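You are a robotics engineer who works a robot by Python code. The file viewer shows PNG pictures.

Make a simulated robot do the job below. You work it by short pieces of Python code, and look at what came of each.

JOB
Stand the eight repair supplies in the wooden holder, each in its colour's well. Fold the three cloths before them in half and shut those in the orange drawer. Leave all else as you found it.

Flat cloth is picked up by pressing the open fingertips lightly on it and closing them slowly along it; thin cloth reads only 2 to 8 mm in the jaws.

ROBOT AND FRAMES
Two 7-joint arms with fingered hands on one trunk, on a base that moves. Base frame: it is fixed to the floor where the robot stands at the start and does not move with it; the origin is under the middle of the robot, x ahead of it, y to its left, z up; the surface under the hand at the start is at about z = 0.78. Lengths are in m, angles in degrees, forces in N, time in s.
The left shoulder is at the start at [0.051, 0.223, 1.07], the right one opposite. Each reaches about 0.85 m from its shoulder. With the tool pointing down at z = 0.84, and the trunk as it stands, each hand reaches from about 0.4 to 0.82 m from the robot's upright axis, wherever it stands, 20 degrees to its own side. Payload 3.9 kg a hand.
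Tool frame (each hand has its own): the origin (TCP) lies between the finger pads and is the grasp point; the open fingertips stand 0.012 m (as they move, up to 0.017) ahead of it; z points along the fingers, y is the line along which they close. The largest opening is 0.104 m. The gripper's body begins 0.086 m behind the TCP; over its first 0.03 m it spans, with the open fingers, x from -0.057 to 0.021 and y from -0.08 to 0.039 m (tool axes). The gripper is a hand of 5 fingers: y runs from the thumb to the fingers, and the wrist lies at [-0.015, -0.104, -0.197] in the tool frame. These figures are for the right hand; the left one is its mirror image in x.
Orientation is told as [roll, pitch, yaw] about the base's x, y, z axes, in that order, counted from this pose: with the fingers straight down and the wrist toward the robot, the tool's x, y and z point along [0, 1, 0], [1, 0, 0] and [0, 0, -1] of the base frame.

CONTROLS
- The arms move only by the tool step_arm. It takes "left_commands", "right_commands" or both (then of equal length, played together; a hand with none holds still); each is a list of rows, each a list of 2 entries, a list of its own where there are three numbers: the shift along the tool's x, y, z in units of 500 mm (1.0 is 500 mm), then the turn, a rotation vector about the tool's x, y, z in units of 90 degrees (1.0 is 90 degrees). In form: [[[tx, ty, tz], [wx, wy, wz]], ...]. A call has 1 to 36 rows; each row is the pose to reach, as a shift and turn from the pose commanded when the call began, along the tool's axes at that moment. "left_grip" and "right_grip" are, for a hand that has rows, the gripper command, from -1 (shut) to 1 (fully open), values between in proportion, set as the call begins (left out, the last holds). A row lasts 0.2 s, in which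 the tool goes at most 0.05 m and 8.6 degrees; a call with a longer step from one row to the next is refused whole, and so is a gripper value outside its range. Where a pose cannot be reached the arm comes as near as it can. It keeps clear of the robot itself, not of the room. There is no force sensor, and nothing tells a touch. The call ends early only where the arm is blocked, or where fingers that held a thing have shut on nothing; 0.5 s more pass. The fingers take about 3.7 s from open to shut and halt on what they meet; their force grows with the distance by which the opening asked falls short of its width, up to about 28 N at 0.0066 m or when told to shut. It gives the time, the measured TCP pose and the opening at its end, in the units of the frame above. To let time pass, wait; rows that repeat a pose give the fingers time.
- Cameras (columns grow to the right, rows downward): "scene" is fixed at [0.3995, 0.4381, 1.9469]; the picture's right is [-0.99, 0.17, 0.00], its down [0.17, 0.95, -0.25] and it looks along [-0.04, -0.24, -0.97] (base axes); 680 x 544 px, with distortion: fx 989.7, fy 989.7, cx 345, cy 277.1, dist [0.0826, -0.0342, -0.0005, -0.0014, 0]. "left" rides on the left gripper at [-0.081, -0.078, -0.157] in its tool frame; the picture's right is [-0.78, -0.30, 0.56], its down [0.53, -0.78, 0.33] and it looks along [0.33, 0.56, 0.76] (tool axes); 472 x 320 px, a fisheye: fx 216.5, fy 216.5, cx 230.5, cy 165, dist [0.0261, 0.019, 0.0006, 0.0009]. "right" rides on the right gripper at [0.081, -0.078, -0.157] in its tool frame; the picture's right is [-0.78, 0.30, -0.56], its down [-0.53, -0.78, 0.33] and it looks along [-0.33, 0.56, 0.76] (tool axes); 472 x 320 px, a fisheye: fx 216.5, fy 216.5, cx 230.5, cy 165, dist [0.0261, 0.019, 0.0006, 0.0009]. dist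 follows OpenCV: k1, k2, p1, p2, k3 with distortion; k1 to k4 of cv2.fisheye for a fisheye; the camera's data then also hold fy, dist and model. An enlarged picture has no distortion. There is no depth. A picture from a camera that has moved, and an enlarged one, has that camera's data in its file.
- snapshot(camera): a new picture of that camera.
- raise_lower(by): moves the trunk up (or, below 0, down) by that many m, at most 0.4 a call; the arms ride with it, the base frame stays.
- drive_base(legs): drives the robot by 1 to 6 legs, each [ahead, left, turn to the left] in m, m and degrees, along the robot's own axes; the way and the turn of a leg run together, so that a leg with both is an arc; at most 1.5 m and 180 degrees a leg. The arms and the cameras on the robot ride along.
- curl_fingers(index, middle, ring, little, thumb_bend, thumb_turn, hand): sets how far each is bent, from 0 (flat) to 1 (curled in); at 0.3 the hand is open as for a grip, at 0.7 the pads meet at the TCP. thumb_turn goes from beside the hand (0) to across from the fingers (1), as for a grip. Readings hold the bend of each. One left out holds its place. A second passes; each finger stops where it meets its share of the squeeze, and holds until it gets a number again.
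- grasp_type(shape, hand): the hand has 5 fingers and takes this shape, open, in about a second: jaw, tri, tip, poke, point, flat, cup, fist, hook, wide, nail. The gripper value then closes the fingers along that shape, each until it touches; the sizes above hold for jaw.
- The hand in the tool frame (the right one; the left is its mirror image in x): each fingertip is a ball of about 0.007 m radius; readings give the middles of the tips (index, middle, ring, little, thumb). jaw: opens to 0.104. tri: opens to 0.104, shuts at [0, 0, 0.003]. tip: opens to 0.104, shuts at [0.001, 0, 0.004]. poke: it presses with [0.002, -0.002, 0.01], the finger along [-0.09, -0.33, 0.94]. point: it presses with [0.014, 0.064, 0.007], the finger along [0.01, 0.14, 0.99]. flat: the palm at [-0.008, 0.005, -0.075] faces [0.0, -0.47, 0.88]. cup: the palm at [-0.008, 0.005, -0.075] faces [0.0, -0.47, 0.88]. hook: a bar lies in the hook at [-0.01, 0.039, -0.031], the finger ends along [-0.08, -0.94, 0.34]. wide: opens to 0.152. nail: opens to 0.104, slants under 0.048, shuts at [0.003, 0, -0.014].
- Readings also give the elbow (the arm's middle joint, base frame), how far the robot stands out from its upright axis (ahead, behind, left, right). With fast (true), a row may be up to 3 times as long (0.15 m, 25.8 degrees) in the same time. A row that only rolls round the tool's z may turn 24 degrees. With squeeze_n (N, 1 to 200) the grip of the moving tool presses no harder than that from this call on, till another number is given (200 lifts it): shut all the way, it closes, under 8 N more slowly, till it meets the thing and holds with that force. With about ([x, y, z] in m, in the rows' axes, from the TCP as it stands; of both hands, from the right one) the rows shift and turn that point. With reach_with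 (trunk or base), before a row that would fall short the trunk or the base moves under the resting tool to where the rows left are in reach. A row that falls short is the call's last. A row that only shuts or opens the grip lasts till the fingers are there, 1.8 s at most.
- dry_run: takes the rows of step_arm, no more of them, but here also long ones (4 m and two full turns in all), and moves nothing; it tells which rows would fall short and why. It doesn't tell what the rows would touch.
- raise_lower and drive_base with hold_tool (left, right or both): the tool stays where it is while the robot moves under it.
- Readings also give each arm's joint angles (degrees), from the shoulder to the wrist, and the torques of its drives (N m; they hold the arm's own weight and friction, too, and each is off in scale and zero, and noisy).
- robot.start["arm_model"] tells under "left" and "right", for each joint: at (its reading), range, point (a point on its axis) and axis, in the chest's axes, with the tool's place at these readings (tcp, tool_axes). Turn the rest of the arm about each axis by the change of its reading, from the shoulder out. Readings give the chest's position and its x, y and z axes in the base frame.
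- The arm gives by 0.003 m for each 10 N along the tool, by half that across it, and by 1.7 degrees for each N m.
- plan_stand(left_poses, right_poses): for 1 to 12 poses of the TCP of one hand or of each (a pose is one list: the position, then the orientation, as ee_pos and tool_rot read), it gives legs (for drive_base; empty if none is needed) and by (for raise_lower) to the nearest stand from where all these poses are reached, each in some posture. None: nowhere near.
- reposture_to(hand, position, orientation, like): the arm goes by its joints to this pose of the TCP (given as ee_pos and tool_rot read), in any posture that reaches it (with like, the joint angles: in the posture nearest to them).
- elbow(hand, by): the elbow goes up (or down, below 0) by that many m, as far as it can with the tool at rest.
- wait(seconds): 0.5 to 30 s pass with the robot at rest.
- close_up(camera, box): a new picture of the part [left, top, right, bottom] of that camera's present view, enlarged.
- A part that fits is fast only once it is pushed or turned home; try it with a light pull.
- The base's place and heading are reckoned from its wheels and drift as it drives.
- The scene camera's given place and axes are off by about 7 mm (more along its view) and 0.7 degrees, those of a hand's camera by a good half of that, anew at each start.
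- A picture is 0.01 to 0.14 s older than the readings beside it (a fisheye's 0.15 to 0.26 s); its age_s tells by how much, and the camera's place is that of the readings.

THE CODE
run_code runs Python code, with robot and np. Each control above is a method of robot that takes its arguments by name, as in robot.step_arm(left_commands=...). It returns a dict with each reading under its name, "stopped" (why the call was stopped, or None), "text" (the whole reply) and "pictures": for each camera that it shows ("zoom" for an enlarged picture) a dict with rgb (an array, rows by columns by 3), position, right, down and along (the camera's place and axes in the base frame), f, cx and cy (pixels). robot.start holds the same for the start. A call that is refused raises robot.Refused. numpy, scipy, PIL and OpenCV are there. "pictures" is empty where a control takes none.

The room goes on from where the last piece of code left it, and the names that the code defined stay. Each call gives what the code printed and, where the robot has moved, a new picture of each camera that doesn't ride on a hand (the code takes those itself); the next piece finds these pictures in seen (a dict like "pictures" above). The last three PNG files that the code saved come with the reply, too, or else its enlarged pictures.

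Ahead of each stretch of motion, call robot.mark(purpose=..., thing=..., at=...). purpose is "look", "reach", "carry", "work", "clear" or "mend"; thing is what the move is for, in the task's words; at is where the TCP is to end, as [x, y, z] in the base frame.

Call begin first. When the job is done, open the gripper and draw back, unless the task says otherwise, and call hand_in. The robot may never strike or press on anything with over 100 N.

Request:
begin()

```text
The code runs in /workdir/runs/start0.
time: 0.0
left_ee_pos: [0.3147, 0.4617, 1.0016]
left_tool_rot: [0.1, 0.0, -0.2]
left_gripper_width: 0.1037
left_shape: jaw
left_bend: [0.3, 0.3, 0.3, 0.3, 0.3, 0.97]
left_fingertips: [[-0.0061, 0.0575, 0.0025], [0.011, 0.0587, 0.0034], [0.0278, 0.0601, 0.0006], [0.0429, 0.0574, -0.019], [0.0004, -0.0593, 0.0008]]
left_joint angles: [-29.2, 70.1, 80.3, 125.5, 88.6, -97.1, 15.7]
left_joint torques: [2.47, 10.9, 5.63, -0.29, -0.27, 0.71, -0.01]
left_elbow: [-0.003, 0.538, 0.994]
right_ee_pos: [0.4873, 0.0078, 1.0025]
right_tool_rot: [-0.1, 0.1, 0.0]
right_gripper_width: 0.1037
right_shape: jaw
right_bend: [0.3, 0.3, 0.3, 0.3, 0.3, 0.97]
right_fingertips: [[0.0063, 0.0581, 0.0032], [-0.0105, 0.0587, 0.0037], [-0.0279, 0.0586, 0.0005], [-0.0437, 0.0565, -0.0189], [0.0, -0.0589, 0.0024]]
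right_joint angles: [111.1, 18.1, -80.3, 105.0, -111.7, 97.3, -96.4]
right_joint torques: [15.95, -0.05, 7.43, -1.56, -0.86, -0.2, 0.04]
right_elbow: [0.359, -0.306, 1.144]
trunk travel left (down, up): [-0.192, 0.199]
robot x, y, heading: [0.0005, -0.0015, 0.1]
stands out: [0.56, 0.42, 0.6, 0.36]
chest position: [0.0118, 0.0021, 1.0752]
chest axes: [[0.9898, -0.0003, -0.1423], [0.0, 1.0, -0.002], [0.1423, 0.002, 0.9898]]
at 0 s; pictures: scene
```

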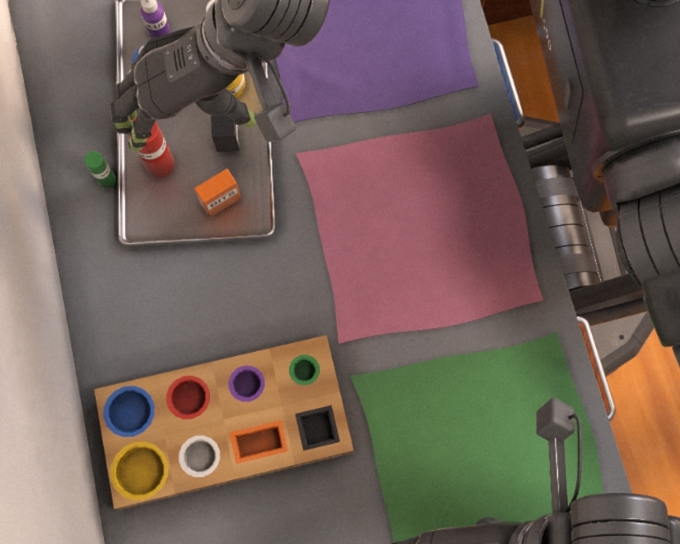

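```python
import numpy as np, cv2, json
from PIL import Image
print(robot.start.keys())
for k,v in robot.start.items():
    if k not in('pictures','text'): print(k, v)
def sv(p,name):
    Image.fromarray(p['rgb']).save(name)
for c in ['left','right']:
    r=robot.snapshot(camera=c)
    p=r['pictures'][c]
    print({k:v for k,v in p.items() if k!='rgb'})
    Image.fromarray(p['rgb']).resize((944,640),Image.LANCZOS).save(c+'.png')
p=robot.start['pictures']['scene']
print({k:v for k,v in p.items() if k!='rgb'})
Image.fromarray(p['rgb']).resize((1360,1088),Image.LANCZOS).save('s.png')
```

```text
dict_keys(['stopped', 'text', 'time', 'left_ee_pos', 'left_tool_rot', 'left_gripper_width', 'left_shape', 'left_bend', 'left_fingertips', 'left_joint angles', 'left_joint torques', 'left_elbow', 'right_ee_pos', 'right_tool_rot', 'right_gripper_width', 'right_shape', 'right_bend', 'right_fingertips', 'right_joint angles', 'right_joint torques', 'right_elbow', 'trunk travel left (down, up)', 'robot x, y, heading', 'stands out', 'chest position', 'chest axes', 'pictures', 'arm_model'])
stopped None
time 0.0
left_ee_pos [0.3147, 0.4617, 1.0016]
left_tool_rot [0.1, 0.0, -0.2]
left_gripper_width 0.1037
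left_shape jaw
left_bend [0.3, 0.3, 0.3, 0.3, 0.3, 0.97]
left_fingertips [[-0.0061, 0.0575, 0.0025], [0.011, 0.0587, 0.0034], [0.0278, 0.0601, 0.0006], [0.0429, 0.0574, -0.019], [0.0004, -0.0593, 0.0008]]
left_joint angles [-29.2, 70.1, 80.3, 125.5, 88.6, -97.1, 15.7]
left_joint torques [2.47, 10.9, 5.63, -0.29, -0.27, 0.71, -0.01]
left_elbow [-0.003, 0.538, 0.994]
right_ee_pos [0.4873, 0.0078, 1.0025]
right_tool_rot [-0.1, 0.1, 0.0]
right_gripper_width 0.1037
right_shape jaw
right_bend [0.3, 0.3, 0.3, 0.3, 0.3, 0.97]
right_fingertips [[0.0063, 0.0581, 0.0032], [-0.0105, 0.0587, 0.0037], [-0.0279, 0.0586, 0.0005], [-0.0437, 0.0565, -0.0189], [0.0, -0.0589, 0.0024]]
right_joint angles [111.1, 18.1, -80.3, 105.0, -111.7, 97.3, -96.4]
right_joint torques [15.95, -0.05, 7.43, -1.56, -0.86, -0.2, 0.04]
right_elbow [0.359, -0.306, 1.144]
trunk travel left (down, up) [-0.192, 0.199]
robot x, y, heading [0.0005, -0.0015, 0.1]
stands out [0.56, 0.42, 0.6, 0.36]
chest position [0.0118, 0.0021, 1.0752]
chest axes [[0.9898, -0.0003, -0.1423], [0.0, 1.0, -0.002], [0.1423, 0.002, 0.9898]]
arm_model {'left': {'at': [-29.24, 70.06, 80.27, 125.52, 88.55, -97.06, 15.69], 'range': [[-66.0, 170.0], [-23.0, 147.0], [-147.0, 147.0], [2.0, 144.0], [-164.0, 164.0], [-115.0, 115.0], [-172.0, 172.0]], 'point': [[0.0392, 0.1514, 0.0008], [0.0391, 0.2209, 0.001], [0.0228, 0.3134, -0.0281], [-0.0035, 0.5358, -0.0814], [0.0574, 0.5285, -0.0039], [0.1776, 0.4721, 0.1531], [0.2167, 0.4722, 0.1144]], 'axis': [[0.0003, -1.0, -0.002], [0.8729, 0.0012, -0.4879], [0.1667, -0.9406, 0.2959], [0.7828, -0.0562, -0.6197], [-0.5848, 0.2739, -0.7636], [-0.1928, -0.9612, -0.1971], [-0.7101, -0.0019, 0.704]], 'slides': [False, False, False, False, False, False, False], 'tcp': [0.3092, 0.4578, -0.0272], 'tool_axes':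 [[0.0025, 1.0, 0.0053], [0.9897, -0.0032, 0.1434], [0.1434, 0.0049, -0.9896]]}, 'right': {'at': [111.06, 18.11, -80.34, 105.02, -111.68, 97.31, -96.45], 'range': [[-66.0, 170.0], [-23.0, 147.0], [-147.0, 147.0], [2.0, 144.0], [-164.0, 164.0], [-115.0, 115.0], [-172.0, 172.0]], 'point': [[0.0393, -0.1557, 0.0002], [0.0393, -0.2252, 0.0001], [0.1264, -0.2558, 0.0337], [0.3343, -0.3084, 0.1173], [0.3514, -0.2142, 0.1419], [0.3489, -0.0117, 0.177], [0.3879, -0.0115, 0.1382]], 'axis': [[0.0003, -1.0, -0.002], [0.3599, 0.0019, -0.933], [0.8868, -0.3113, 0.3414], [-0.4034, -0.1614, 0.9007], [-0.0122, 0.9852, 0.171], [-0.7011, 0.1135, -0.7039], [0.7087, 0.0022, -0.7055]], 'slides': [False, False, False, False, False, False, False], 'tcp': [0.4802, 0.0039, -0.0034], 'tool_axes': [[-0.0007, 1.0, 0.0024], [0.99, 0.0003, 0.1414], [0.1414, 0.0025, -0.9899]]}}
{'position': array([0.2365, 0.3809, 1.1584]), 'right': array([-0.2986, -0.7745, -0.5575]), 'down': array([-0.7752,  0.5377, -0.3316]), 'along': array([ 0.5566,  0.3332, -0.761 ]), 'f': 216.5, 'cx': 230.5, 'cy': 165.0, 'fy': 216.5, 'dist': array([0.0261, 0.019 , 0.0006, 0.0009]), 'model': 'fisheye', 'age_s': 0.211}
{'position': array([0.4103, 0.0898, 1.1606]), 'right': array([ 0.2975, -0.7754,  0.557 ]), 'down': array([-0.7774, -0.5354, -0.3301]), 'along': array([ 0.5543, -0.3347, -0.762 ]), 'f': 216.5, 'cx': 230.5, 'cy': 165.0, 'fy': 216.5, 'dist': array([0.0261, 0.019 , 0.0006, 0.0009]), 'model': 'fisheye', 'age_s': 0.202}
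{'position': array([0.3995, 0.4381, 1.9469]), 'right': array([-0.9852,  0.1713,  0.    ]), 'down': array([ 0.1659,  0.9543, -0.2485]), 'along': array([-0.0426, -0.2449, -0.9686]), 'f': 989.7, 'cx': 345.0, 'cy': 277.1, 'fy': 989.7, 'dist': array([ 0.0826, -0.0342, -0.0005, -0.0014,  0.    ]), 'model': 'radial', 'age_s': 0.032}
at 0 s; pictures: left.png, right.png, s.png
```

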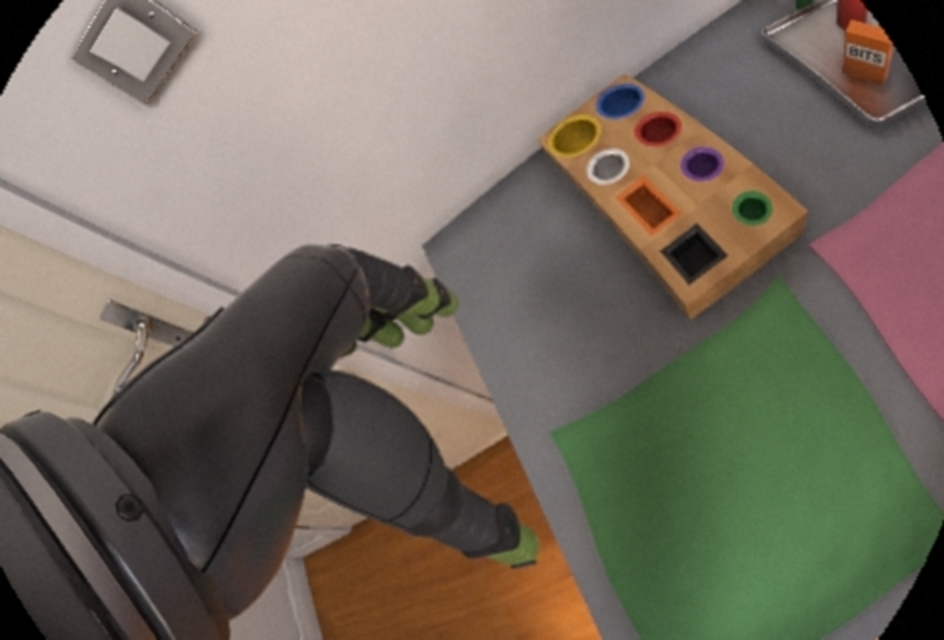

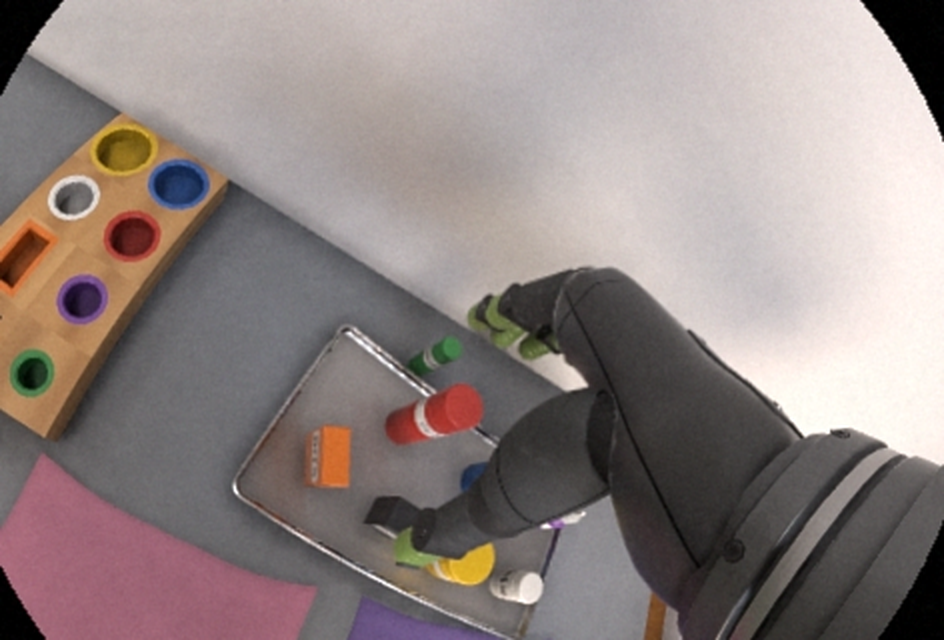

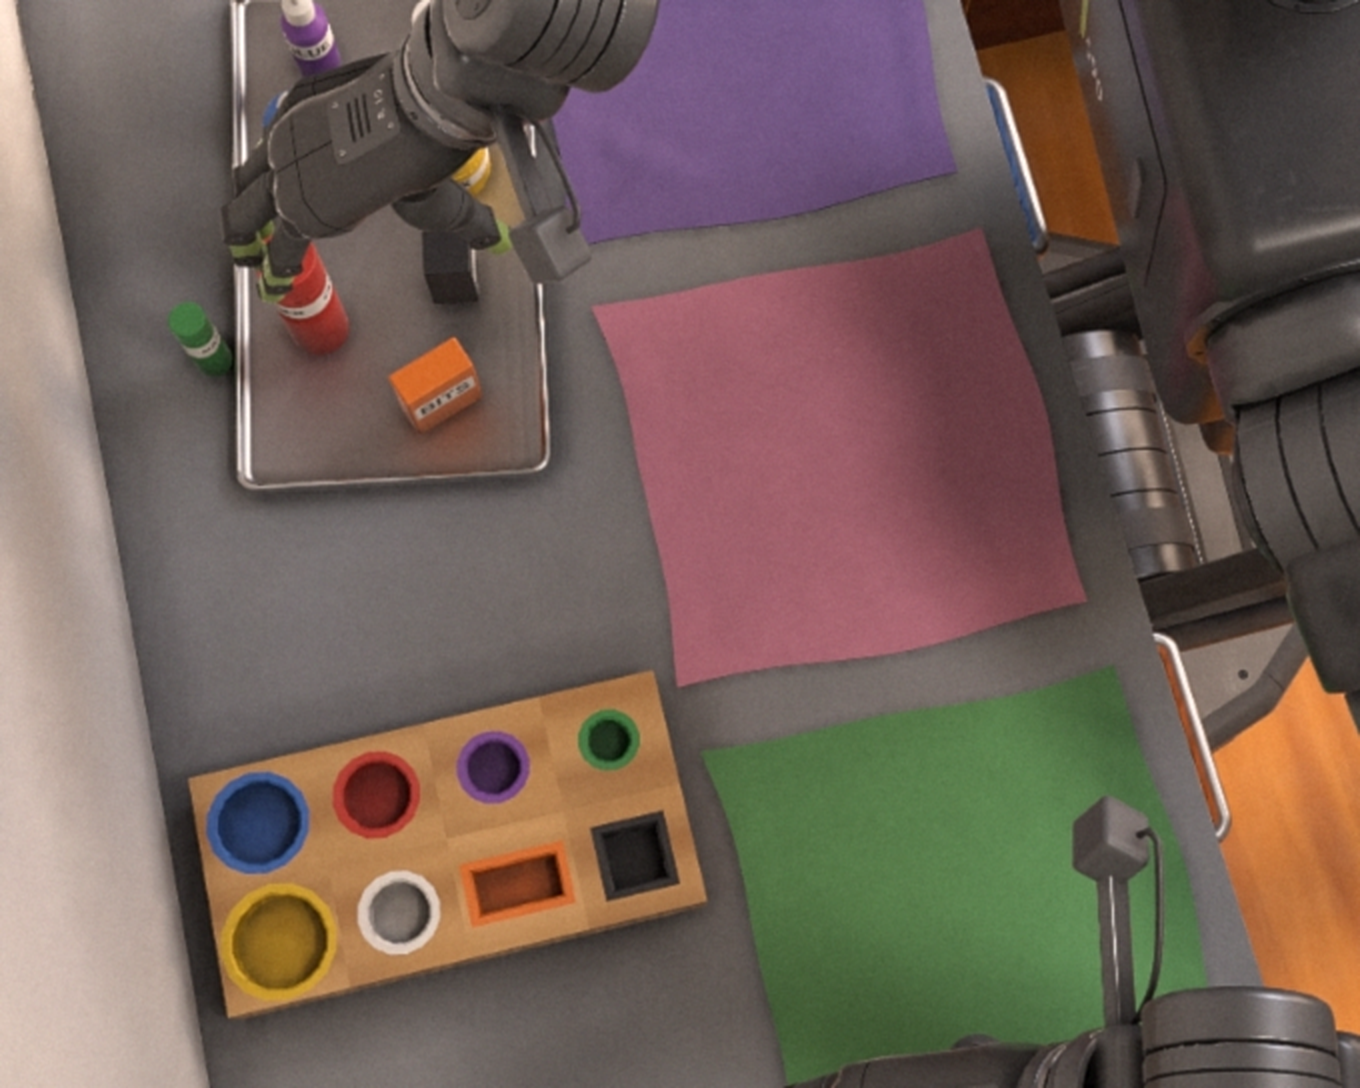

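```python
from scipy.spatial.transform import Rotation as Rot
np.set_printoptions(precision=4,suppress=True)
def K_(p): return np.array([[p['f'],0,p['cx']],[0,p.get('fy',p['f']),p['cy']],[0,0,1.]])
def Rc(p): return np.array([p['right'],p['down'],p['along']]).T
def ray(p,uv):
    uv=np.array(uv,float).reshape(-1,1,2)
    m=p.get('model'); d=p.get('dist')
    if m=='fisheye':
        n=cv2.fisheye.undistortPoints(uv,K_(p),np.array(d,float))
    elif d is not None:
        n=cv2.undistortPoints(uv,K_(p),np.array(d,float))
    else:
        n=cv2.undistortPoints(uv,K_(p),None)
    n=n.reshape(-1,2); v=np.c_[n,np.ones(len(n))]@Rc(p).T
    return v/np.linalg.norm(v,axis=1)[:,None]
def onz(p,uv,z):
    v=ray(p,uv); o=np.array(p['position'])
    out=o+v*((z-o[2])/v[:,2])[:,None]
    return out[0] if len(out)==1 else out
def proj(p,X):
    X=np.array(X,float).reshape(-1,3); c=(X-np.array(p['position']))@Rc(p)
    m=p.get('model'); d=p.get('dist')
    if m=='fisheye':
        r=np.hypot(c[:,0],c[:,1]); th=np.arctan2(r,c[:,2]); k=d
        td=th*(1+k[0]*th**2+k[1]*th**4+k[2]*th**6+k[3]*th**8)
        s=td/np.maximum(r,1e-9)
        uv=np.c_[p['f']*c[:,0]*s+p['cx'],p.get('fy',p['f'])*c[:,1]*s+p['cy']]
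    else:
        uv,_=cv2.projectPoints(c.reshape(-1,1,3),np.zeros(3),np.zeros(3),K_(p),None if d is None else np.array(d,float))
        uv=uv.reshape(-1,2)
    return uv[0] if len(uv)==1 else uv
def tri(obs):
    A=np.zeros((3,3));b=np.zeros(3)
    for p,uv in obs:
        v=ray(p,uv)[0];M=np.eye(3)-np.outer(v,v);A+=M;b+=M@np.array(p['position'])
    X=np.linalg.solve(A,b)
    res=[np.linalg.norm(np.cross(ray(p,uv)[0],X-np.array(p['position']))) for p,uv in obs]
    return X,np.array(res)
def zoom(cam,box,name=None):
    r=robot.close_up(camera=cam,box=box); p=r['pictures']['zoom']
    if name: sv(p,name)
    return p
S0=robot.start['pictures']['scene']
L0=robot.snapshot(camera='left')['pictures']['left']
R0=robot.snapshot(camera='right')['pictures']['right']
zh=zoom('scene',[85,325,365,520],'zh.png'); print({k:v for k,v in zh.items() if k!='rgb'},zh['rgb'].shape)
zt=zoom('scene',[70,0,310,255],'zt.png'); print({k:v for k,v in zt.items() if k!='rgb'},zt['rgb'].shape)
zr=zoom('right',[110,150,310,320],'zr.png'); print({k:v for k,v in zr.items() if k!='rgb'},zr['rgb'].shape)
```

```text
{'position': array([0.3995, 0.4381, 1.9469]), 'right': array([-0.9852,  0.1713,  0.    ]), 'down': array([ 0.1659,  0.9543, -0.2485]), 'along': array([-0.0426, -0.2449, -0.9686]), 'f': 2418.2, 'cx': 631.0, 'cy': -81.0, 'age_s': 0.032} (545, 680, 3)
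{'position': array([0.3995, 0.4381, 1.9469]), 'right': array([-0.9852,  0.1713,  0.    ]), 'down': array([ 0.1659,  0.9543, -0.2485]), 'along': array([-0.0426, -0.2449, -0.9686]), 'f': 2130.3, 'cx': 671.0, 'cy': 592.3, 'age_s': 0.032} (545, 680, 3)
{'position': array([0.4103, 0.0898, 1.1606]), 'right': array([ 0.2975, -0.7754,  0.557 ]), 'down': array([-0.7774, -0.5354, -0.3301]), 'along': array([ 0.5543, -0.3347, -0.762 ]), 'f': 394.3, 'cx': 291.7, 'cy': 63.1, 'age_s': 0.202} (472, 472, 3)
at 0 s; pictures: zh.png, zt.png, zr.png
```

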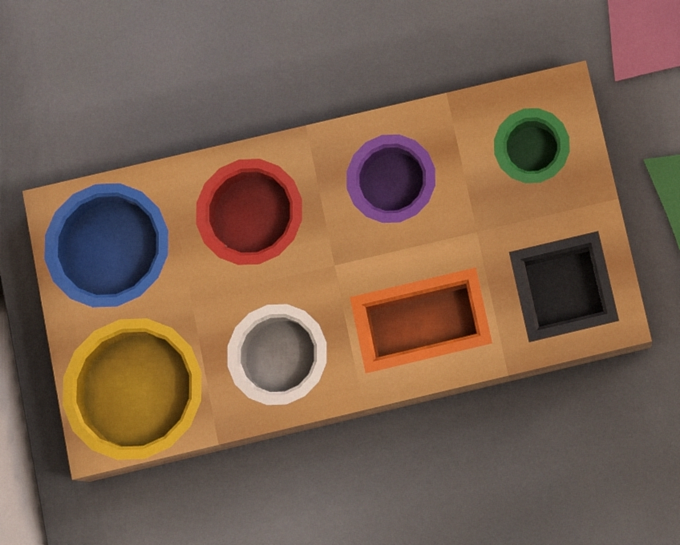

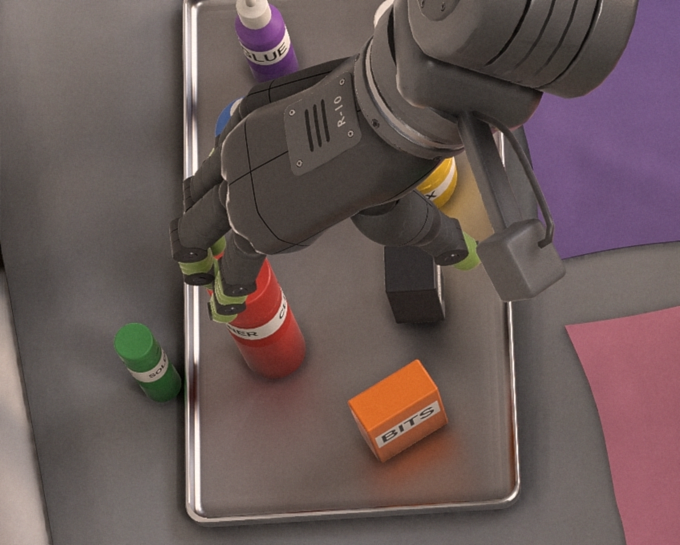

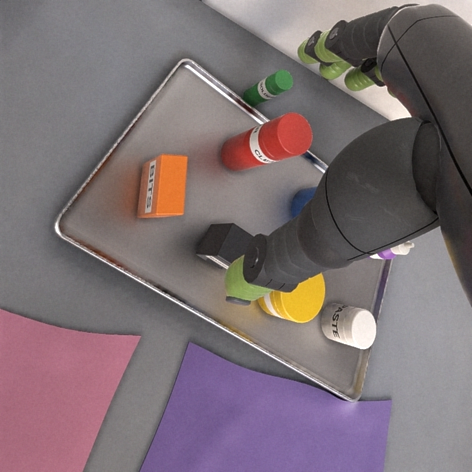

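```python
zrh=zoom('right',[0,45,160,240],'a.png'); print({k:v for k,v in zrh.items() if k!='rgb'},zrh['rgb'].shape)
zlh=zoom('left',[260,25,420,170],'b.png'); print({k:v for k,v in zlh.items() if k!='rgb'},zlh['rgb'].shape)
zlt=zoom('left',[360,0,472,100],'c.png'); print({k:v for k,v in zlt.items() if k!='rgb'},zlt['rgb'].shape)
```

```text
{'position': array([0.4103, 0.0898, 1.1606]), 'right': array([ 0.2975, -0.7754,  0.557 ]), 'down': array([-0.7774, -0.5354, -0.3301]), 'along': array([ 0.5543, -0.3347, -0.762 ]), 'f': 175.0, 'cx': 375.1, 'cy': 375.1, 'age_s': 0.202} (472, 472, 3)
{'position': array([0.2365, 0.3809, 1.1584]), 'right': array([-0.2986, -0.7745, -0.5575]), 'down': array([-0.7752,  0.5377, -0.3316]), 'along': array([ 0.5566,  0.3332, -0.761 ]), 'f': 387.8, 'cx': -53.3, 'cy': 423.9, 'age_s': 0.211} (472, 472, 3)
{'position': array([0.2365, 0.3809, 1.1584]), 'right': array([-0.2986, -0.7745, -0.5575]), 'down': array([-0.7752,  0.5377, -0.3316]), 'along': array([ 0.5566,  0.3332, -0.761 ]), 'f': 262.7, 'cx': -91.6, 'cy': 563.2, 'age_s': 0.211} (472, 472, 3)
at 0 s; pictures: a.png, b.png, c.png
```

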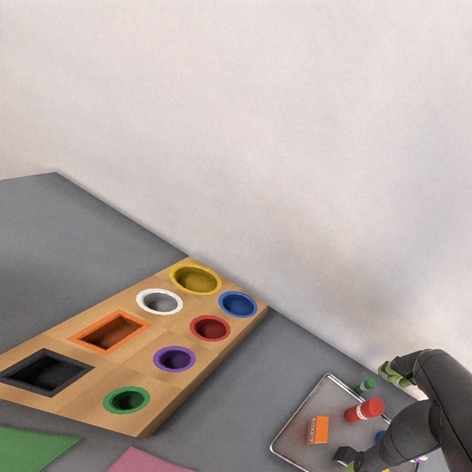

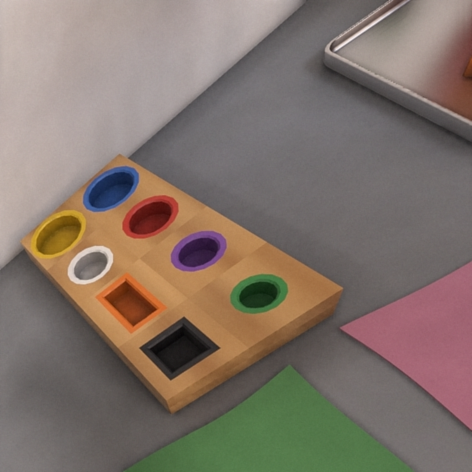

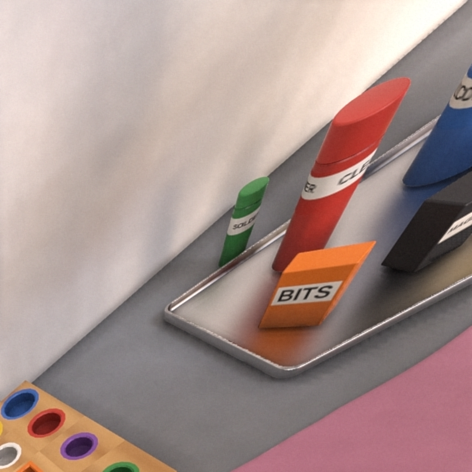

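```python
pts={'A':((23,190),(121,154),(267,306)),'B':((586,61),(343,290),(137,436)),'C':((652,342),(171,401),None),'D':((72,479),(21,242),(190,257)),
'blue':((106,244),(111,188),(237,304)),'red':((249,211),(151,216),(210,327)),'purple':((391,178),(199,251),(174,358)),'green':((532,145),(259,293),(126,399)),
'yellow':((132,388),(58,234),(195,279)),'white':((277,354),(91,264),(160,301)),'orange':((421,320),(130,303),(109,331)),'black':((564,286),(180,347),(46,370)),
'pinkc':((615,80),(340,328),(128,447)),'greenc':((644,158),(290,365),(82,439))}
for k,(a,b,c) in pts.items():
    obs=[(zh,a),(zlh,b)]+([(zrh,c)] if c else [])
    X,res=tri(obs)
    s=f"{k:8s}{X} {res}"
    if c: s+=f"  LR {tri(obs[1:])}"
    print(s)
```

```text
A       [0.6527 0.2203 0.8159] [0.0122 0.0091 0.0049]  LR (array([0.6463, 0.2138, 0.8236]), array([0.0019, 0.0019]))
B       [0.3832 0.2067 0.8139] [0.01   0.0073 0.0037]  LR (array([0.3835, 0.2011, 0.8174]), array([0.0016, 0.0016]))
C       [0.3735 0.3438 0.8217] [0.0093 0.0093]
D       [0.6489 0.3566 0.812 ] [0.0114 0.0093 0.0042]  LR (array([0.644 , 0.3481, 0.8193]), array([0.0023, 0.0023]))
blue    [0.6171 0.253  0.8181] [0.0117 0.0092 0.0044]  LR (array([0.6112, 0.246 , 0.8259]), array([0.0016, 0.0016]))
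red     [0.5501 0.2494 0.818 ] [0.0114 0.0087 0.0035]  LR (array([0.5471, 0.2426, 0.8243]), array([0.0001, 0.0001]))
purple  [0.4825 0.246  0.8169] [0.0106 0.0081 0.0032]  LR (array([0.481 , 0.2397, 0.8223]), array([0.0006, 0.0006]))
green   [0.4149 0.2425 0.8172] [0.0101 0.0077 0.0032]  LR (array([0.4147, 0.2366, 0.8217]), array([0.001, 0.001]))
yellow  [0.615  0.321  0.8153] [0.0112 0.0092 0.0041]  LR (array([0.6098, 0.313 , 0.823 ]), array([0.002, 0.002]))
white   [0.5479 0.317  0.8153] [0.0113 0.009  0.0033]  LR (array([0.5451, 0.3092, 0.8221]), array([0.0007, 0.0007]))
orange  [0.4788 0.3145 0.815 ] [0.0098 0.0082 0.0025]  LR (array([0.4766, 0.3075, 0.8216]), array([0.0002, 0.0002]))
black   [0.4121 0.3102 0.8155] [0.0101 0.0087 0.0023]  LR (array([0.412 , 0.3033, 0.8211]), array([0.0019, 0.0019]))
pinkc   [0.3692 0.2134 0.7862] [0.0096 0.0068 0.0033]  LR (array([0.3689, 0.2082, 0.7903]), array([0.0008, 0.0008]))
greenc  [0.3629 0.253  0.7828] [0.0095 0.0071 0.0031]  LR (array([0.3631, 0.2474, 0.7876]), array([0.0004, 0.0004]))
at 0 s; pictures: none, as the robot has not moved
```

```python
def s2(u,v,z=0.78): return onz(S0,((u-0.5)/2,(v-0.5)/2),z)
for n,uv in {'pink1':(594,307),'pink2':(982,229),'pink3':(1086,600),'pink4':(678,686),'green1':(704,751),'green2':(1114,667),'purple1':(592,243),'purple2':(955,172),
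  'edge1':(965,10),'edge2':(1140,590),'edge3':(1255,980),'wall1':(20,0),'wall2':(208,1080),'tray1':(245,488),'tray2':(545,465),'tray3':(235,0)}.items():
    print(n,s2(*uv))
for z in (0.75,0.7,0.65):
    print(z,'orange handle',s2(1170,642,z),s2(1225,828,z),'blue',s2(995,85,z),s2(1042,245,z))
z1=zoom('scene',[540,290,680,440],'a.png')
z2=zoom('scene',[460,10,620,170],'b.png')
z3=zoom('scene',[95,25,275,165],'c.png')
```

```text
pink1 [ 0.3803 -0.0254  0.78  ]
pink2 [ 0.1298 -0.035   0.78  ]
pink3 [0.1178 0.2118 0.78  ]
pink4 [0.3694 0.2217 0.78  ]
green1 [0.3609 0.2629 0.78  ]
green2 [0.1105 0.2548 0.78  ]
purple1 [ 0.3747 -0.0681  0.78  ]
purple2 [ 0.1388 -0.0762  0.78  ]
edge1 [ 0.1097 -0.1863  0.78  ]
edge2 [0.0845 0.2113 0.78  ]
edge3 [0.0729 0.4459 0.78  ]
wall1 [ 0.7107 -0.2948  0.78  ]
wall2 [0.6687 0.3981 0.78  ]
tray1 [0.6091 0.055  0.78  ]
tray2 [0.4266 0.0716 0.78  ]
tray3 [ 0.5752 -0.2731  0.78  ]
0.75 orange handle [0.0658 0.2406 0.75  ] [0.0601 0.357  0.75  ] blue [ 0.0937 -0.1455  0.75  ] [ 0.087  -0.0295  0.75  ]
0.7 orange handle [0.0519 0.2324 0.7   ] [0.0459 0.3536 0.7   ] blue [ 0.081  -0.1699  0.7   ] [ 0.074 -0.049  0.7  ]
0.65 orange handle [0.038  0.2241 0.65  ] [0.0318 0.3502 0.65  ] blue [ 0.0682 -0.1943  0.65  ] [ 0.0609 -0.0685  0.65  ]
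at 0 s; pictures: a.png, b.png, c.png
```

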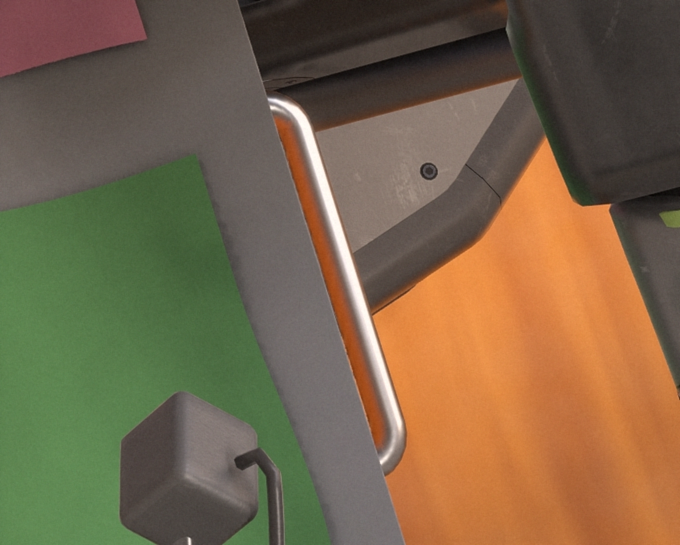

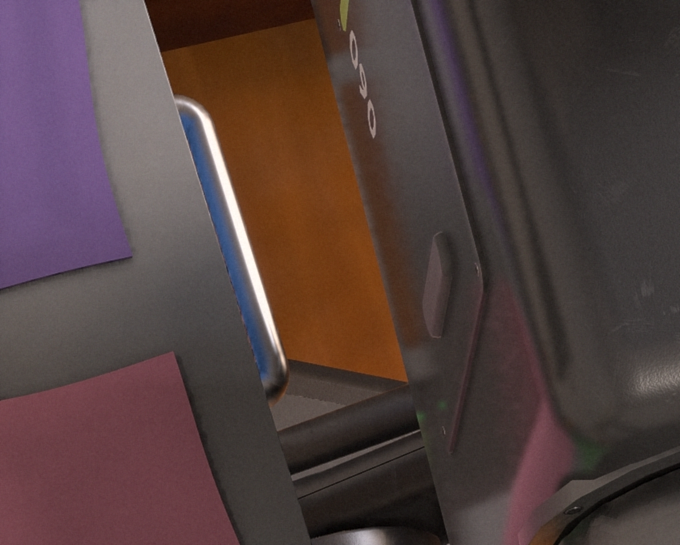

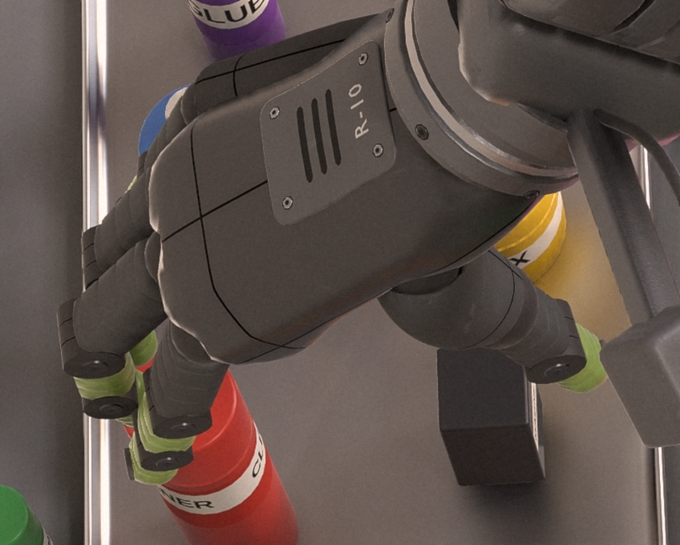

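```python
from scipy.optimize import least_squares
from scipy.ndimage import map_coordinates, gaussian_filter
CORR={c:np.zeros(6) for c in('scene','left','right')}
def tag(p,cam): p=dict(p); p['cam']=cam; return p
def cor(p,x=None):
    x=CORR[p['cam']] if x is None else x
    R=Rc(p); U,_,Vt=np.linalg.svd(R); R=U@Vt
    q=dict(p); q['position']=np.array(p['position'])+R@x[:3]
    R2=R@Rot.from_rotvec(x[3:]).as_matrix(); q['right'],q['down'],q['along']=R2.T
    return q
def zoom(cam,box,name=None):
    r=robot.close_up(camera=cam,box=[int(b) for b in box]); p=tag(r['pictures']['zoom'],cam)
    if name: sv(p,name)
    return p
def snap(cam,name=None,k=2):
    p=tag(robot.snapshot(camera=cam)['pictures'][cam],cam)
    if name:
        h,w=p['rgb'].shape[:2]; Image.fromarray(p['rgb']).resize((w*k,h*k),Image.LANCZOS).save(name)
    return p
S0=tag(S0,'scene');L0=tag(L0,'left');R0=tag(R0,'right');zh=tag(zh,'scene');zt=tag(zt,'scene');zlh=tag(zlh,'left');zlt=tag(zlt,'left');zrh=tag(zrh,'right');zr=tag(zr,'right')
def sample(p,X,sig=0.6):
    uv=proj(p,X).reshape(-1,2); im=p['rgb'].astype(float)
    out=np.stack([map_coordinates(gaussian_filter(im[...,k],sig),[uv[:,1],uv[:,0]],order=1,mode='constant',cval=np.nan) for k in range(3)],-1)
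    return out
def rectify(p,x0,x1,y0,y1,z,res=0.0005):
    # picture: up = +x, left = +y
    xs=np.arange(x1,x0,-res); ys=np.arange(y1,y0,-res)
    X=np.stack(np.meshgrid(xs,ys,indexing='ij'),-1).reshape(-1,2); X=np.c_[X,np.full(len(X),z)]
    q=p; c=(X-np.array(q['position']))@Rc(q)
    if q.get('model')=='fisheye' : uv=proj(q,X)
    else:
        n=c[:,:2]/c[:,2:]; d=q.get('dist')
        if d is not None:
            r2=(n**2).sum(1,keepdims=True); x,y=n[:,:1],n[:,1:]
            n=n*(1+d[0]*r2+d[1]*r2**2)+np.c_[2*d[2]*x*y+d[3]*(r2+2*x*x),d[2]*(r2+2*y*y)+2*d[3]*x*y]
        uv=n*q['f']+[q['cx'],q['cy']]; uv[c[:,2]<=0]=-10
    uv=uv.reshape(len(xs),len(ys),2).astype(np.float32)
    return cv2.remap(p['rgb'],uv[...,0],uv[...,1],cv2.INTER_CUBIC)
OBS=[] # (picture, uv, name, sigma_px)
for k,(a,b,c) in pts.items():
    OBS+= [(zh,np.array(a,float),k,1.5),(zlh,np.array(b,float),k,1.0)]+([(zrh,np.array(c,float),k,1.0)] if c else [])
TOP=['A','B','C','D','blue','red','purple','green','yellow','white','orange','black']
def BA(OBS,fixed={},planes=[TOP],extra=None,verbose=True):
    names=sorted({o[2] for o in OBS if o[2] not in fixed})
    X0=[]
    for n in names:
        ob=[(cor(o[0]),o[1]) for o in OBS if o[2]==n]
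        X0.append(tri(ob)[0] if len(ob)>1 else onz(*ob[0],0.8))
    cams=['scene','left','right']
    x0=np.r_[np.concatenate([CORR[c] for c in cams]),np.ravel(X0)]
    groups={}
    for o in OBS: groups.setdefault(id(o[0]),[]).append(o)
    def f(x):
        C={c:x[6*i:6*i+6] for i,c in enumerate(cams)}
        P=dict(zip(names,x[18:].reshape(-1,3))); P.update(fixed)
        r=[]
        for g in groups.values():
            q=cor(g[0][0],C[g[0][0]['cam']])
            uv=proj(q,[P[o[2]] for o in g]).reshape(-1,2)
            r.append(((uv-np.array([o[1] for o in g]))/np.array([o[3] for o in g])[:,None]).ravel())
        r.append(C['scene']/np.r_[.005,.005,.009,[np.radians(.5)]*3])
        for c in('left','right'): r.append(C[c]/np.r_[.003,.003,.004,[np.radians(.3)]*3])
        for pl in planes:
            z=np.array([P[n][2] for n in pl if n in P]); r.append((z-z.mean())/0.0003)
        if extra: r.append(np.array(extra(P)))
        return np.concatenate(r)
    s=least_squares(f,x0,x_scale=0.005,loss='soft_l1',f_scale=2.5)
    for i,c in enumerate(cams): CORR[c]=s.x[6*i:6*i+6]
    P=dict(zip(names,s.x[18:].reshape(-1,3)))
    cov=np.linalg.inv(s.jac.T@s.jac); sd=np.sqrt(np.diag(cov))
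    SD=dict(zip(names,sd[18:].reshape(-1,3)))
    if verbose:
        print('rms',np.sqrt(np.mean(s.fun**2)))
        for c in cams: print(c,CORR[c][:3]*1000,np.degrees(CORR[c][3:]))
        for n in names: print(f'{n:8s}',P[n],(SD[n]*1000).round(1))
    return P
P=BA(OBS,planes=[TOP,['pinkc','greenc']])
ims=[rectify(cor(p),0.36,0.68,0.18,0.38,P['red'][2]) for p in (zh,zlh,zrh)]
Image.fromarray(np.hstack(ims)).save('a.png')
```

```text
rms 0.6617419223532
scene [-0.6302 -3.7436  3.7977] [ 0.4235 -0.046   0.3909]
left [-1.9918  0.6016  4.1866] [-0.5334  0.1726  0.0312]
right [ 1.0013  1.381  -1.7926] [ 0.2362  0.1303 -0.0266]
A        [0.6532 0.2175 0.8144] [4.5 2.9 5.2]
B        [0.383  0.2038 0.8142] [2.9 2.7 5.2]
C        [0.3746 0.3388 0.8144] [2.8 2.7 5.2]
D        [0.6465 0.3531 0.8143] [4.5 3.  5.2]
black    [0.4113 0.3068 0.8145] [2.9 2.6 5.2]
blue     [0.6182 0.2497 0.8145] [4.2 2.8 5.2]
green    [0.4148 0.2392 0.8145] [2.9 2.6 5.2]
greenc   [0.3628 0.25   0.7825] [2.8 2.6 5.6]
orange   [0.4783 0.3113 0.8145] [3.3 2.7 5.2]
pinkc    [0.3692 0.2099 0.7826] [2.9 2.7 5.6]
purple   [0.4825 0.2428 0.8144] [3.3 2.6 5.2]
red      [0.5505 0.2461 0.8145] [3.7 2.7 5.2]
white    [0.547  0.3139 0.8145] [3.7 2.8 5.2]
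yellow   [0.6145 0.3178 0.8144] [4.2 2.9 5.2]
at 0 s; pictures: a.png
```

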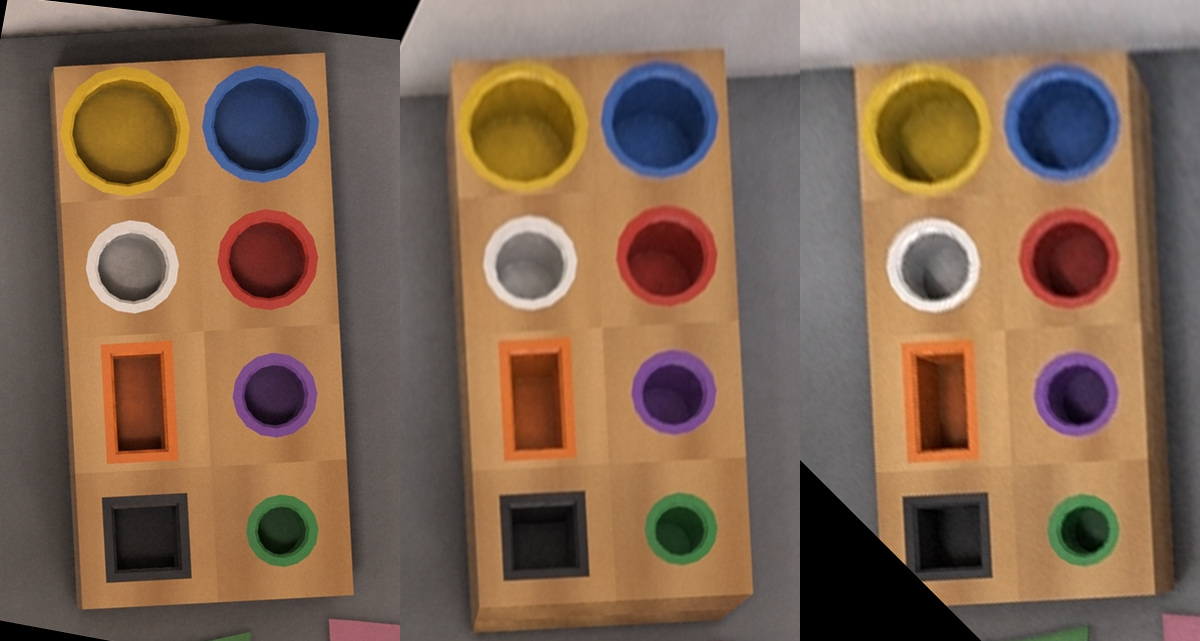

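```python
HY=np.radians(2.95)
WSH={'blue':('c',0.0287),'red':('c',0.0248),'purple':('c',0.021),'green':('c',0.0178),'yellow':('c',0.0317),'white':('c',0.0235),'orange':('r',0.0298,0.0178),'black':('r',0.0213,0.0213)}
def contour(name,c,grow=0,n=72):
    sh=WSH[name]
    if sh[0]=='c':
        a=np.linspace(0,2*np.pi,n,endpoint=False); N=np.c_[np.cos(a),np.sin(a)]; Q=N*(sh[1]+grow)
    else:
        t=np.linspace(-.8,.8,n//4);Q=[];N=[]
        for s in(1,-1):
            Q+=[np.c_[np.full_like(t,s*(sh[1]+grow)),t*sh[2]],np.c_[t*sh[1],np.full_like(t,s*(sh[2]+grow))]]
            N+=[np.tile([s,0],(len(t),1)),np.tile([0,s],(len(t),1))]
        R2=np.array([[np.cos(HY),-np.sin(HY)],[np.sin(HY),np.cos(HY)]]);Q=np.vstack(Q)@R2.T;N=np.vstack(N)@R2.T
    return Q+c[:2],N
WCOL={}
def ringfit(p,name,c,rng=0.004):
    q=cor(p); c=np.array(c,float); z=c[2]; g=0
    im=[gaussian_filter(p['rgb'][...,k].astype(float),0.7) for k in range(3)]
    for it in range(4):
        Q,N=contour(name,c,g); t=np.arange(-rng,rng+1e-9,0.0001)
        X=Q[:,None]+N[:,None]*t[None,:,None]; X=np.c_[X.reshape(-1,2),np.full(X.size//2,z)]
        uv=proj(q,X)
        V=np.stack([map_coordinates(im[k],[uv[:,1],uv[:,0]],order=1,mode='constant',cval=np.nan) for k in range(3)],-1).reshape(len(Q),len(t),3)
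        m=len(t)//2; w=min(18,m-1)
        ci=np.nanmedian(V[:,m-w],0); co=np.nanmedian(V[:,m+w],0); d=(co-ci)/np.linalg.norm(co-ci)
        s=V@d; G=np.gradient(gaussian_filter(np.nan_to_num(s),[0,2]),axis=1); ok=~np.isnan(s).any(1)
        j=G[:,3:-3].argmax(1)+3; e=t[j]; gm=G[np.arange(len(j)),j]
        ok&=(np.linalg.norm(V[:,m-w]-ci,axis=1)<60)&(gm>0.4*np.median(gm[ok]))
        if ok.sum()<25: return None
        s_=least_squares(lambda x:(N[ok]@x[:2]+x[2]-e[ok])/0.0003,[0,0,0],loss='cauchy',x_scale=0.001)
        c[:2]+=s_.x[:2]; g+=s_.x[2]; rng=max(0.002,rng*0.7)
    return proj(q,c),c,g,np.median(np.abs(s_.fun))*0.3,ok.sum()
OBS=[o for o in OBS if o[2] not in WSH]
for p in (zh,zlh,zrh,L0,R0):
    for n in WSH:
        r=ringfit(p,n,P[n])
        if r is None: print(p['cam'],n,None); continue
        print(p['cam'],n,r[1],round(r[2]*1000,2),round(r[3],2),r[4])
        if p is not L0 and p is not R0: OBS.append((p,r[0],n,0.4))
a=zoom('right',[140,155,250,265],'a.png');b=zoom('right',[175,220,305,320],'b.png')
za,zb=a,b
Image.fromarray(a['rgb']).resize((944,944),Image.LANCZOS).save('a.png');Image.fromarray(b['rgb']).resize((944,944),Image.LANCZOS).save('b.png')
```

```text
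scene blue [0.6182 0.2499 0.8145] 0.2 0.11 72
scene red [0.5504 0.2463 0.8145] 0.12 0.1 72
scene purple [0.4827 0.2427 0.8144] -0.07 0.1 72
scene green [0.4149 0.2391 0.8145] 0.07 0.1 72
scene yellow [0.6146 0.3176 0.8144] 0.28 0.18 72
scene white [0.5468 0.3141 0.8145] -0.48 0.1 72
scene orange [0.4791 0.3104 0.8145] 0.13 0.01 72
scene black [0.4113 0.3069 0.8145] 0.07 0.0 72
left blue [0.6203 0.2505 0.8145] 0.27 0.19 72
left red [0.5523 0.2469 0.8145] 0.2 0.1 72
left purple [0.4841 0.2432 0.8144] 0.05 0.11 72
left green [0.4158 0.2397 0.8145] 0.17 0.1 72
left yellow [0.6169 0.3187 0.8144] 0.65 0.2 72
left white [0.5488 0.3151 0.8145] -0.27 0.11 72
left orange [0.4806 0.3116 0.8145] 0.25 0.0 72
left black [0.4123 0.308  0.8145] 0.16 0.0 72
right blue [0.6187 0.2494 0.8145] 0.11 0.29 72
right red [0.5509 0.2456 0.8145] 0.08 0.21 72
right purple [0.4831 0.2421 0.8144] -0.08 0.1 72
right green [0.4151 0.2386 0.8145] 0.02 0.1 72
right yellow [0.6156 0.3173 0.8144] 0.52 0.35 72
right white [0.5476 0.3136 0.8145] -0.33 0.19 72
right orange [0.4796 0.31   0.8145] 0.2 0.09 72
right black [0.4116 0.3065 0.8145] 0.1 0.0 65
left blue [0.6204 0.2517 0.8145] -2.97 0.72 72
left red [0.5519 0.2475 0.8145] -5.74 0.4 72
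left purple [0.4858 0.2433 0.8144] -0.71 0.52 72
left green [0.4169 0.2394 0.8145] -0.5 0.25 72
left yellow [0.6181 0.3193 0.8144] 2.14 0.77 71
left white [0.5498 0.3151 0.8145] -0.07 0.39 72
left orange [0.4805 0.3121 0.8145] -5.77 0.47 68
left black [0.4134 0.308  0.8145] -0.09 0.19 72
right blue [0.6189 0.2496 0.8145] -0.07 0.29 72
right red [0.5513 0.2461 0.8145] -0.06 0.2 72
right purple [0.4832 0.2425 0.8144] -0.21 0.2 72
right green [0.4152 0.2388 0.8145] -0.11 0.11 72
right yellow [0.6151 0.3176 0.8144] 0.83 0.59 72
right white [0.5476 0.3139 0.8145] -0.3 0.2 72
right orange [0.4821 0.3126 0.8145] -2.31 0.21 30
code7:25: RuntimeWarning: All-NaN slice encountered
  ci=np.nanmedian(V[:,m-w],0); co=np.nanmedian(V[:,m+w],0); d=(co-ci)/np.linalg.norm(co-ci)
numpy/_core/fromnumeric.py:3860: RuntimeWarning: Mean of empty slice.
  return _methods._mean(a, axis=axis, dtype=dtype,
numpy/_core/_methods.py:144: RuntimeWarning: invalid value encountered in scalar divide
  ret = ret.dtype.type(ret / rcount)
right black None
at 0 s; pictures: a.png, b.png
```

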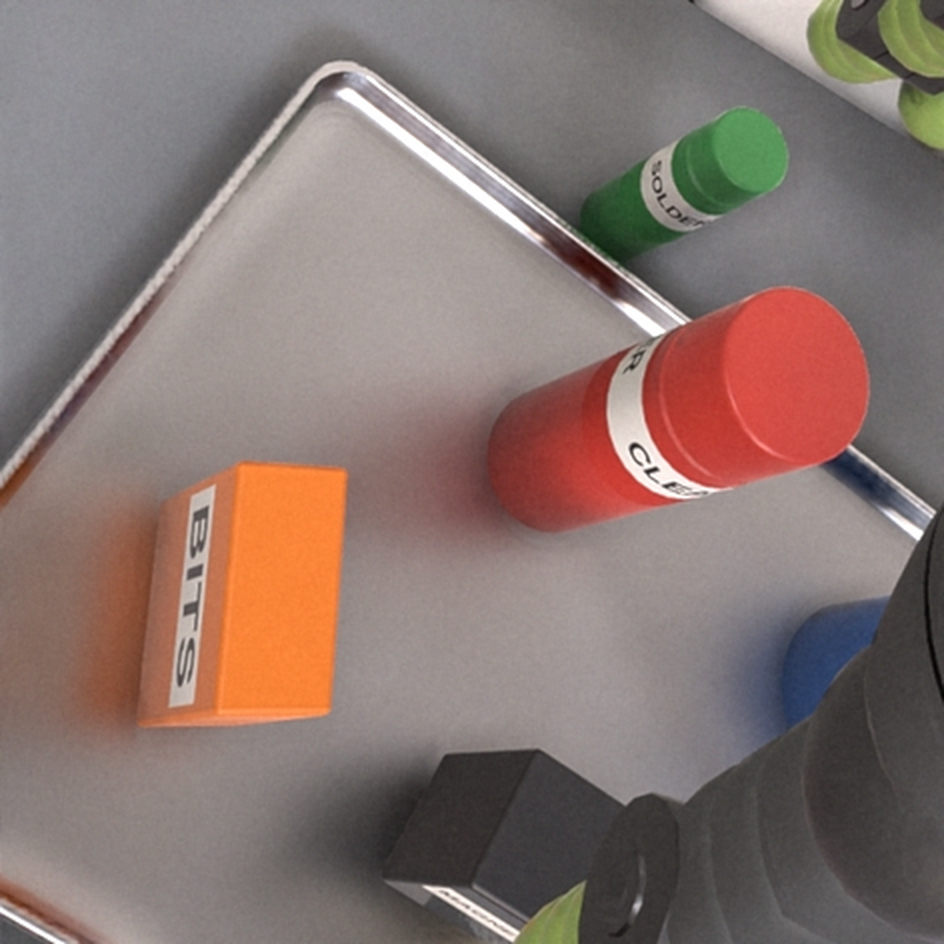

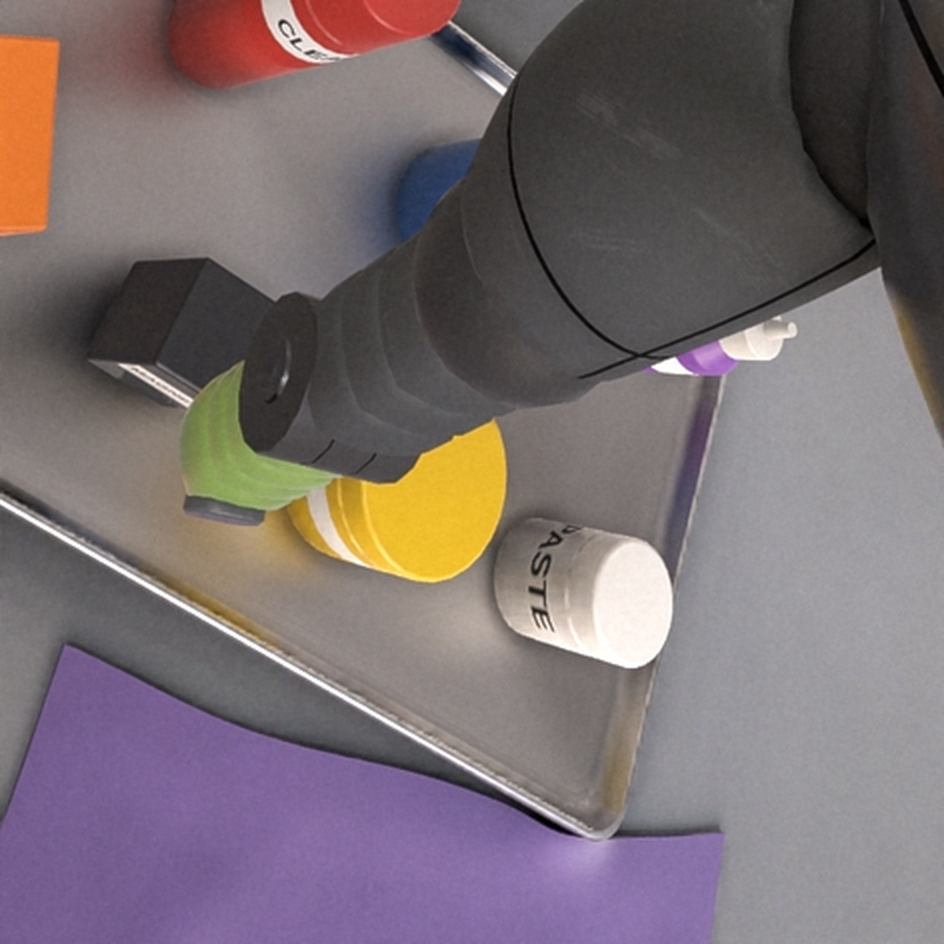

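```python
zo=zoom('scene',[165,130,278,220],'a.png')
zg=zoom('scene',[75,105,188,195],'b.png')
zp=zoom('scene',[265,95,378,185],'c.png')
```

```text
at 0 s; pictures: a.png, b.png, c.png
```

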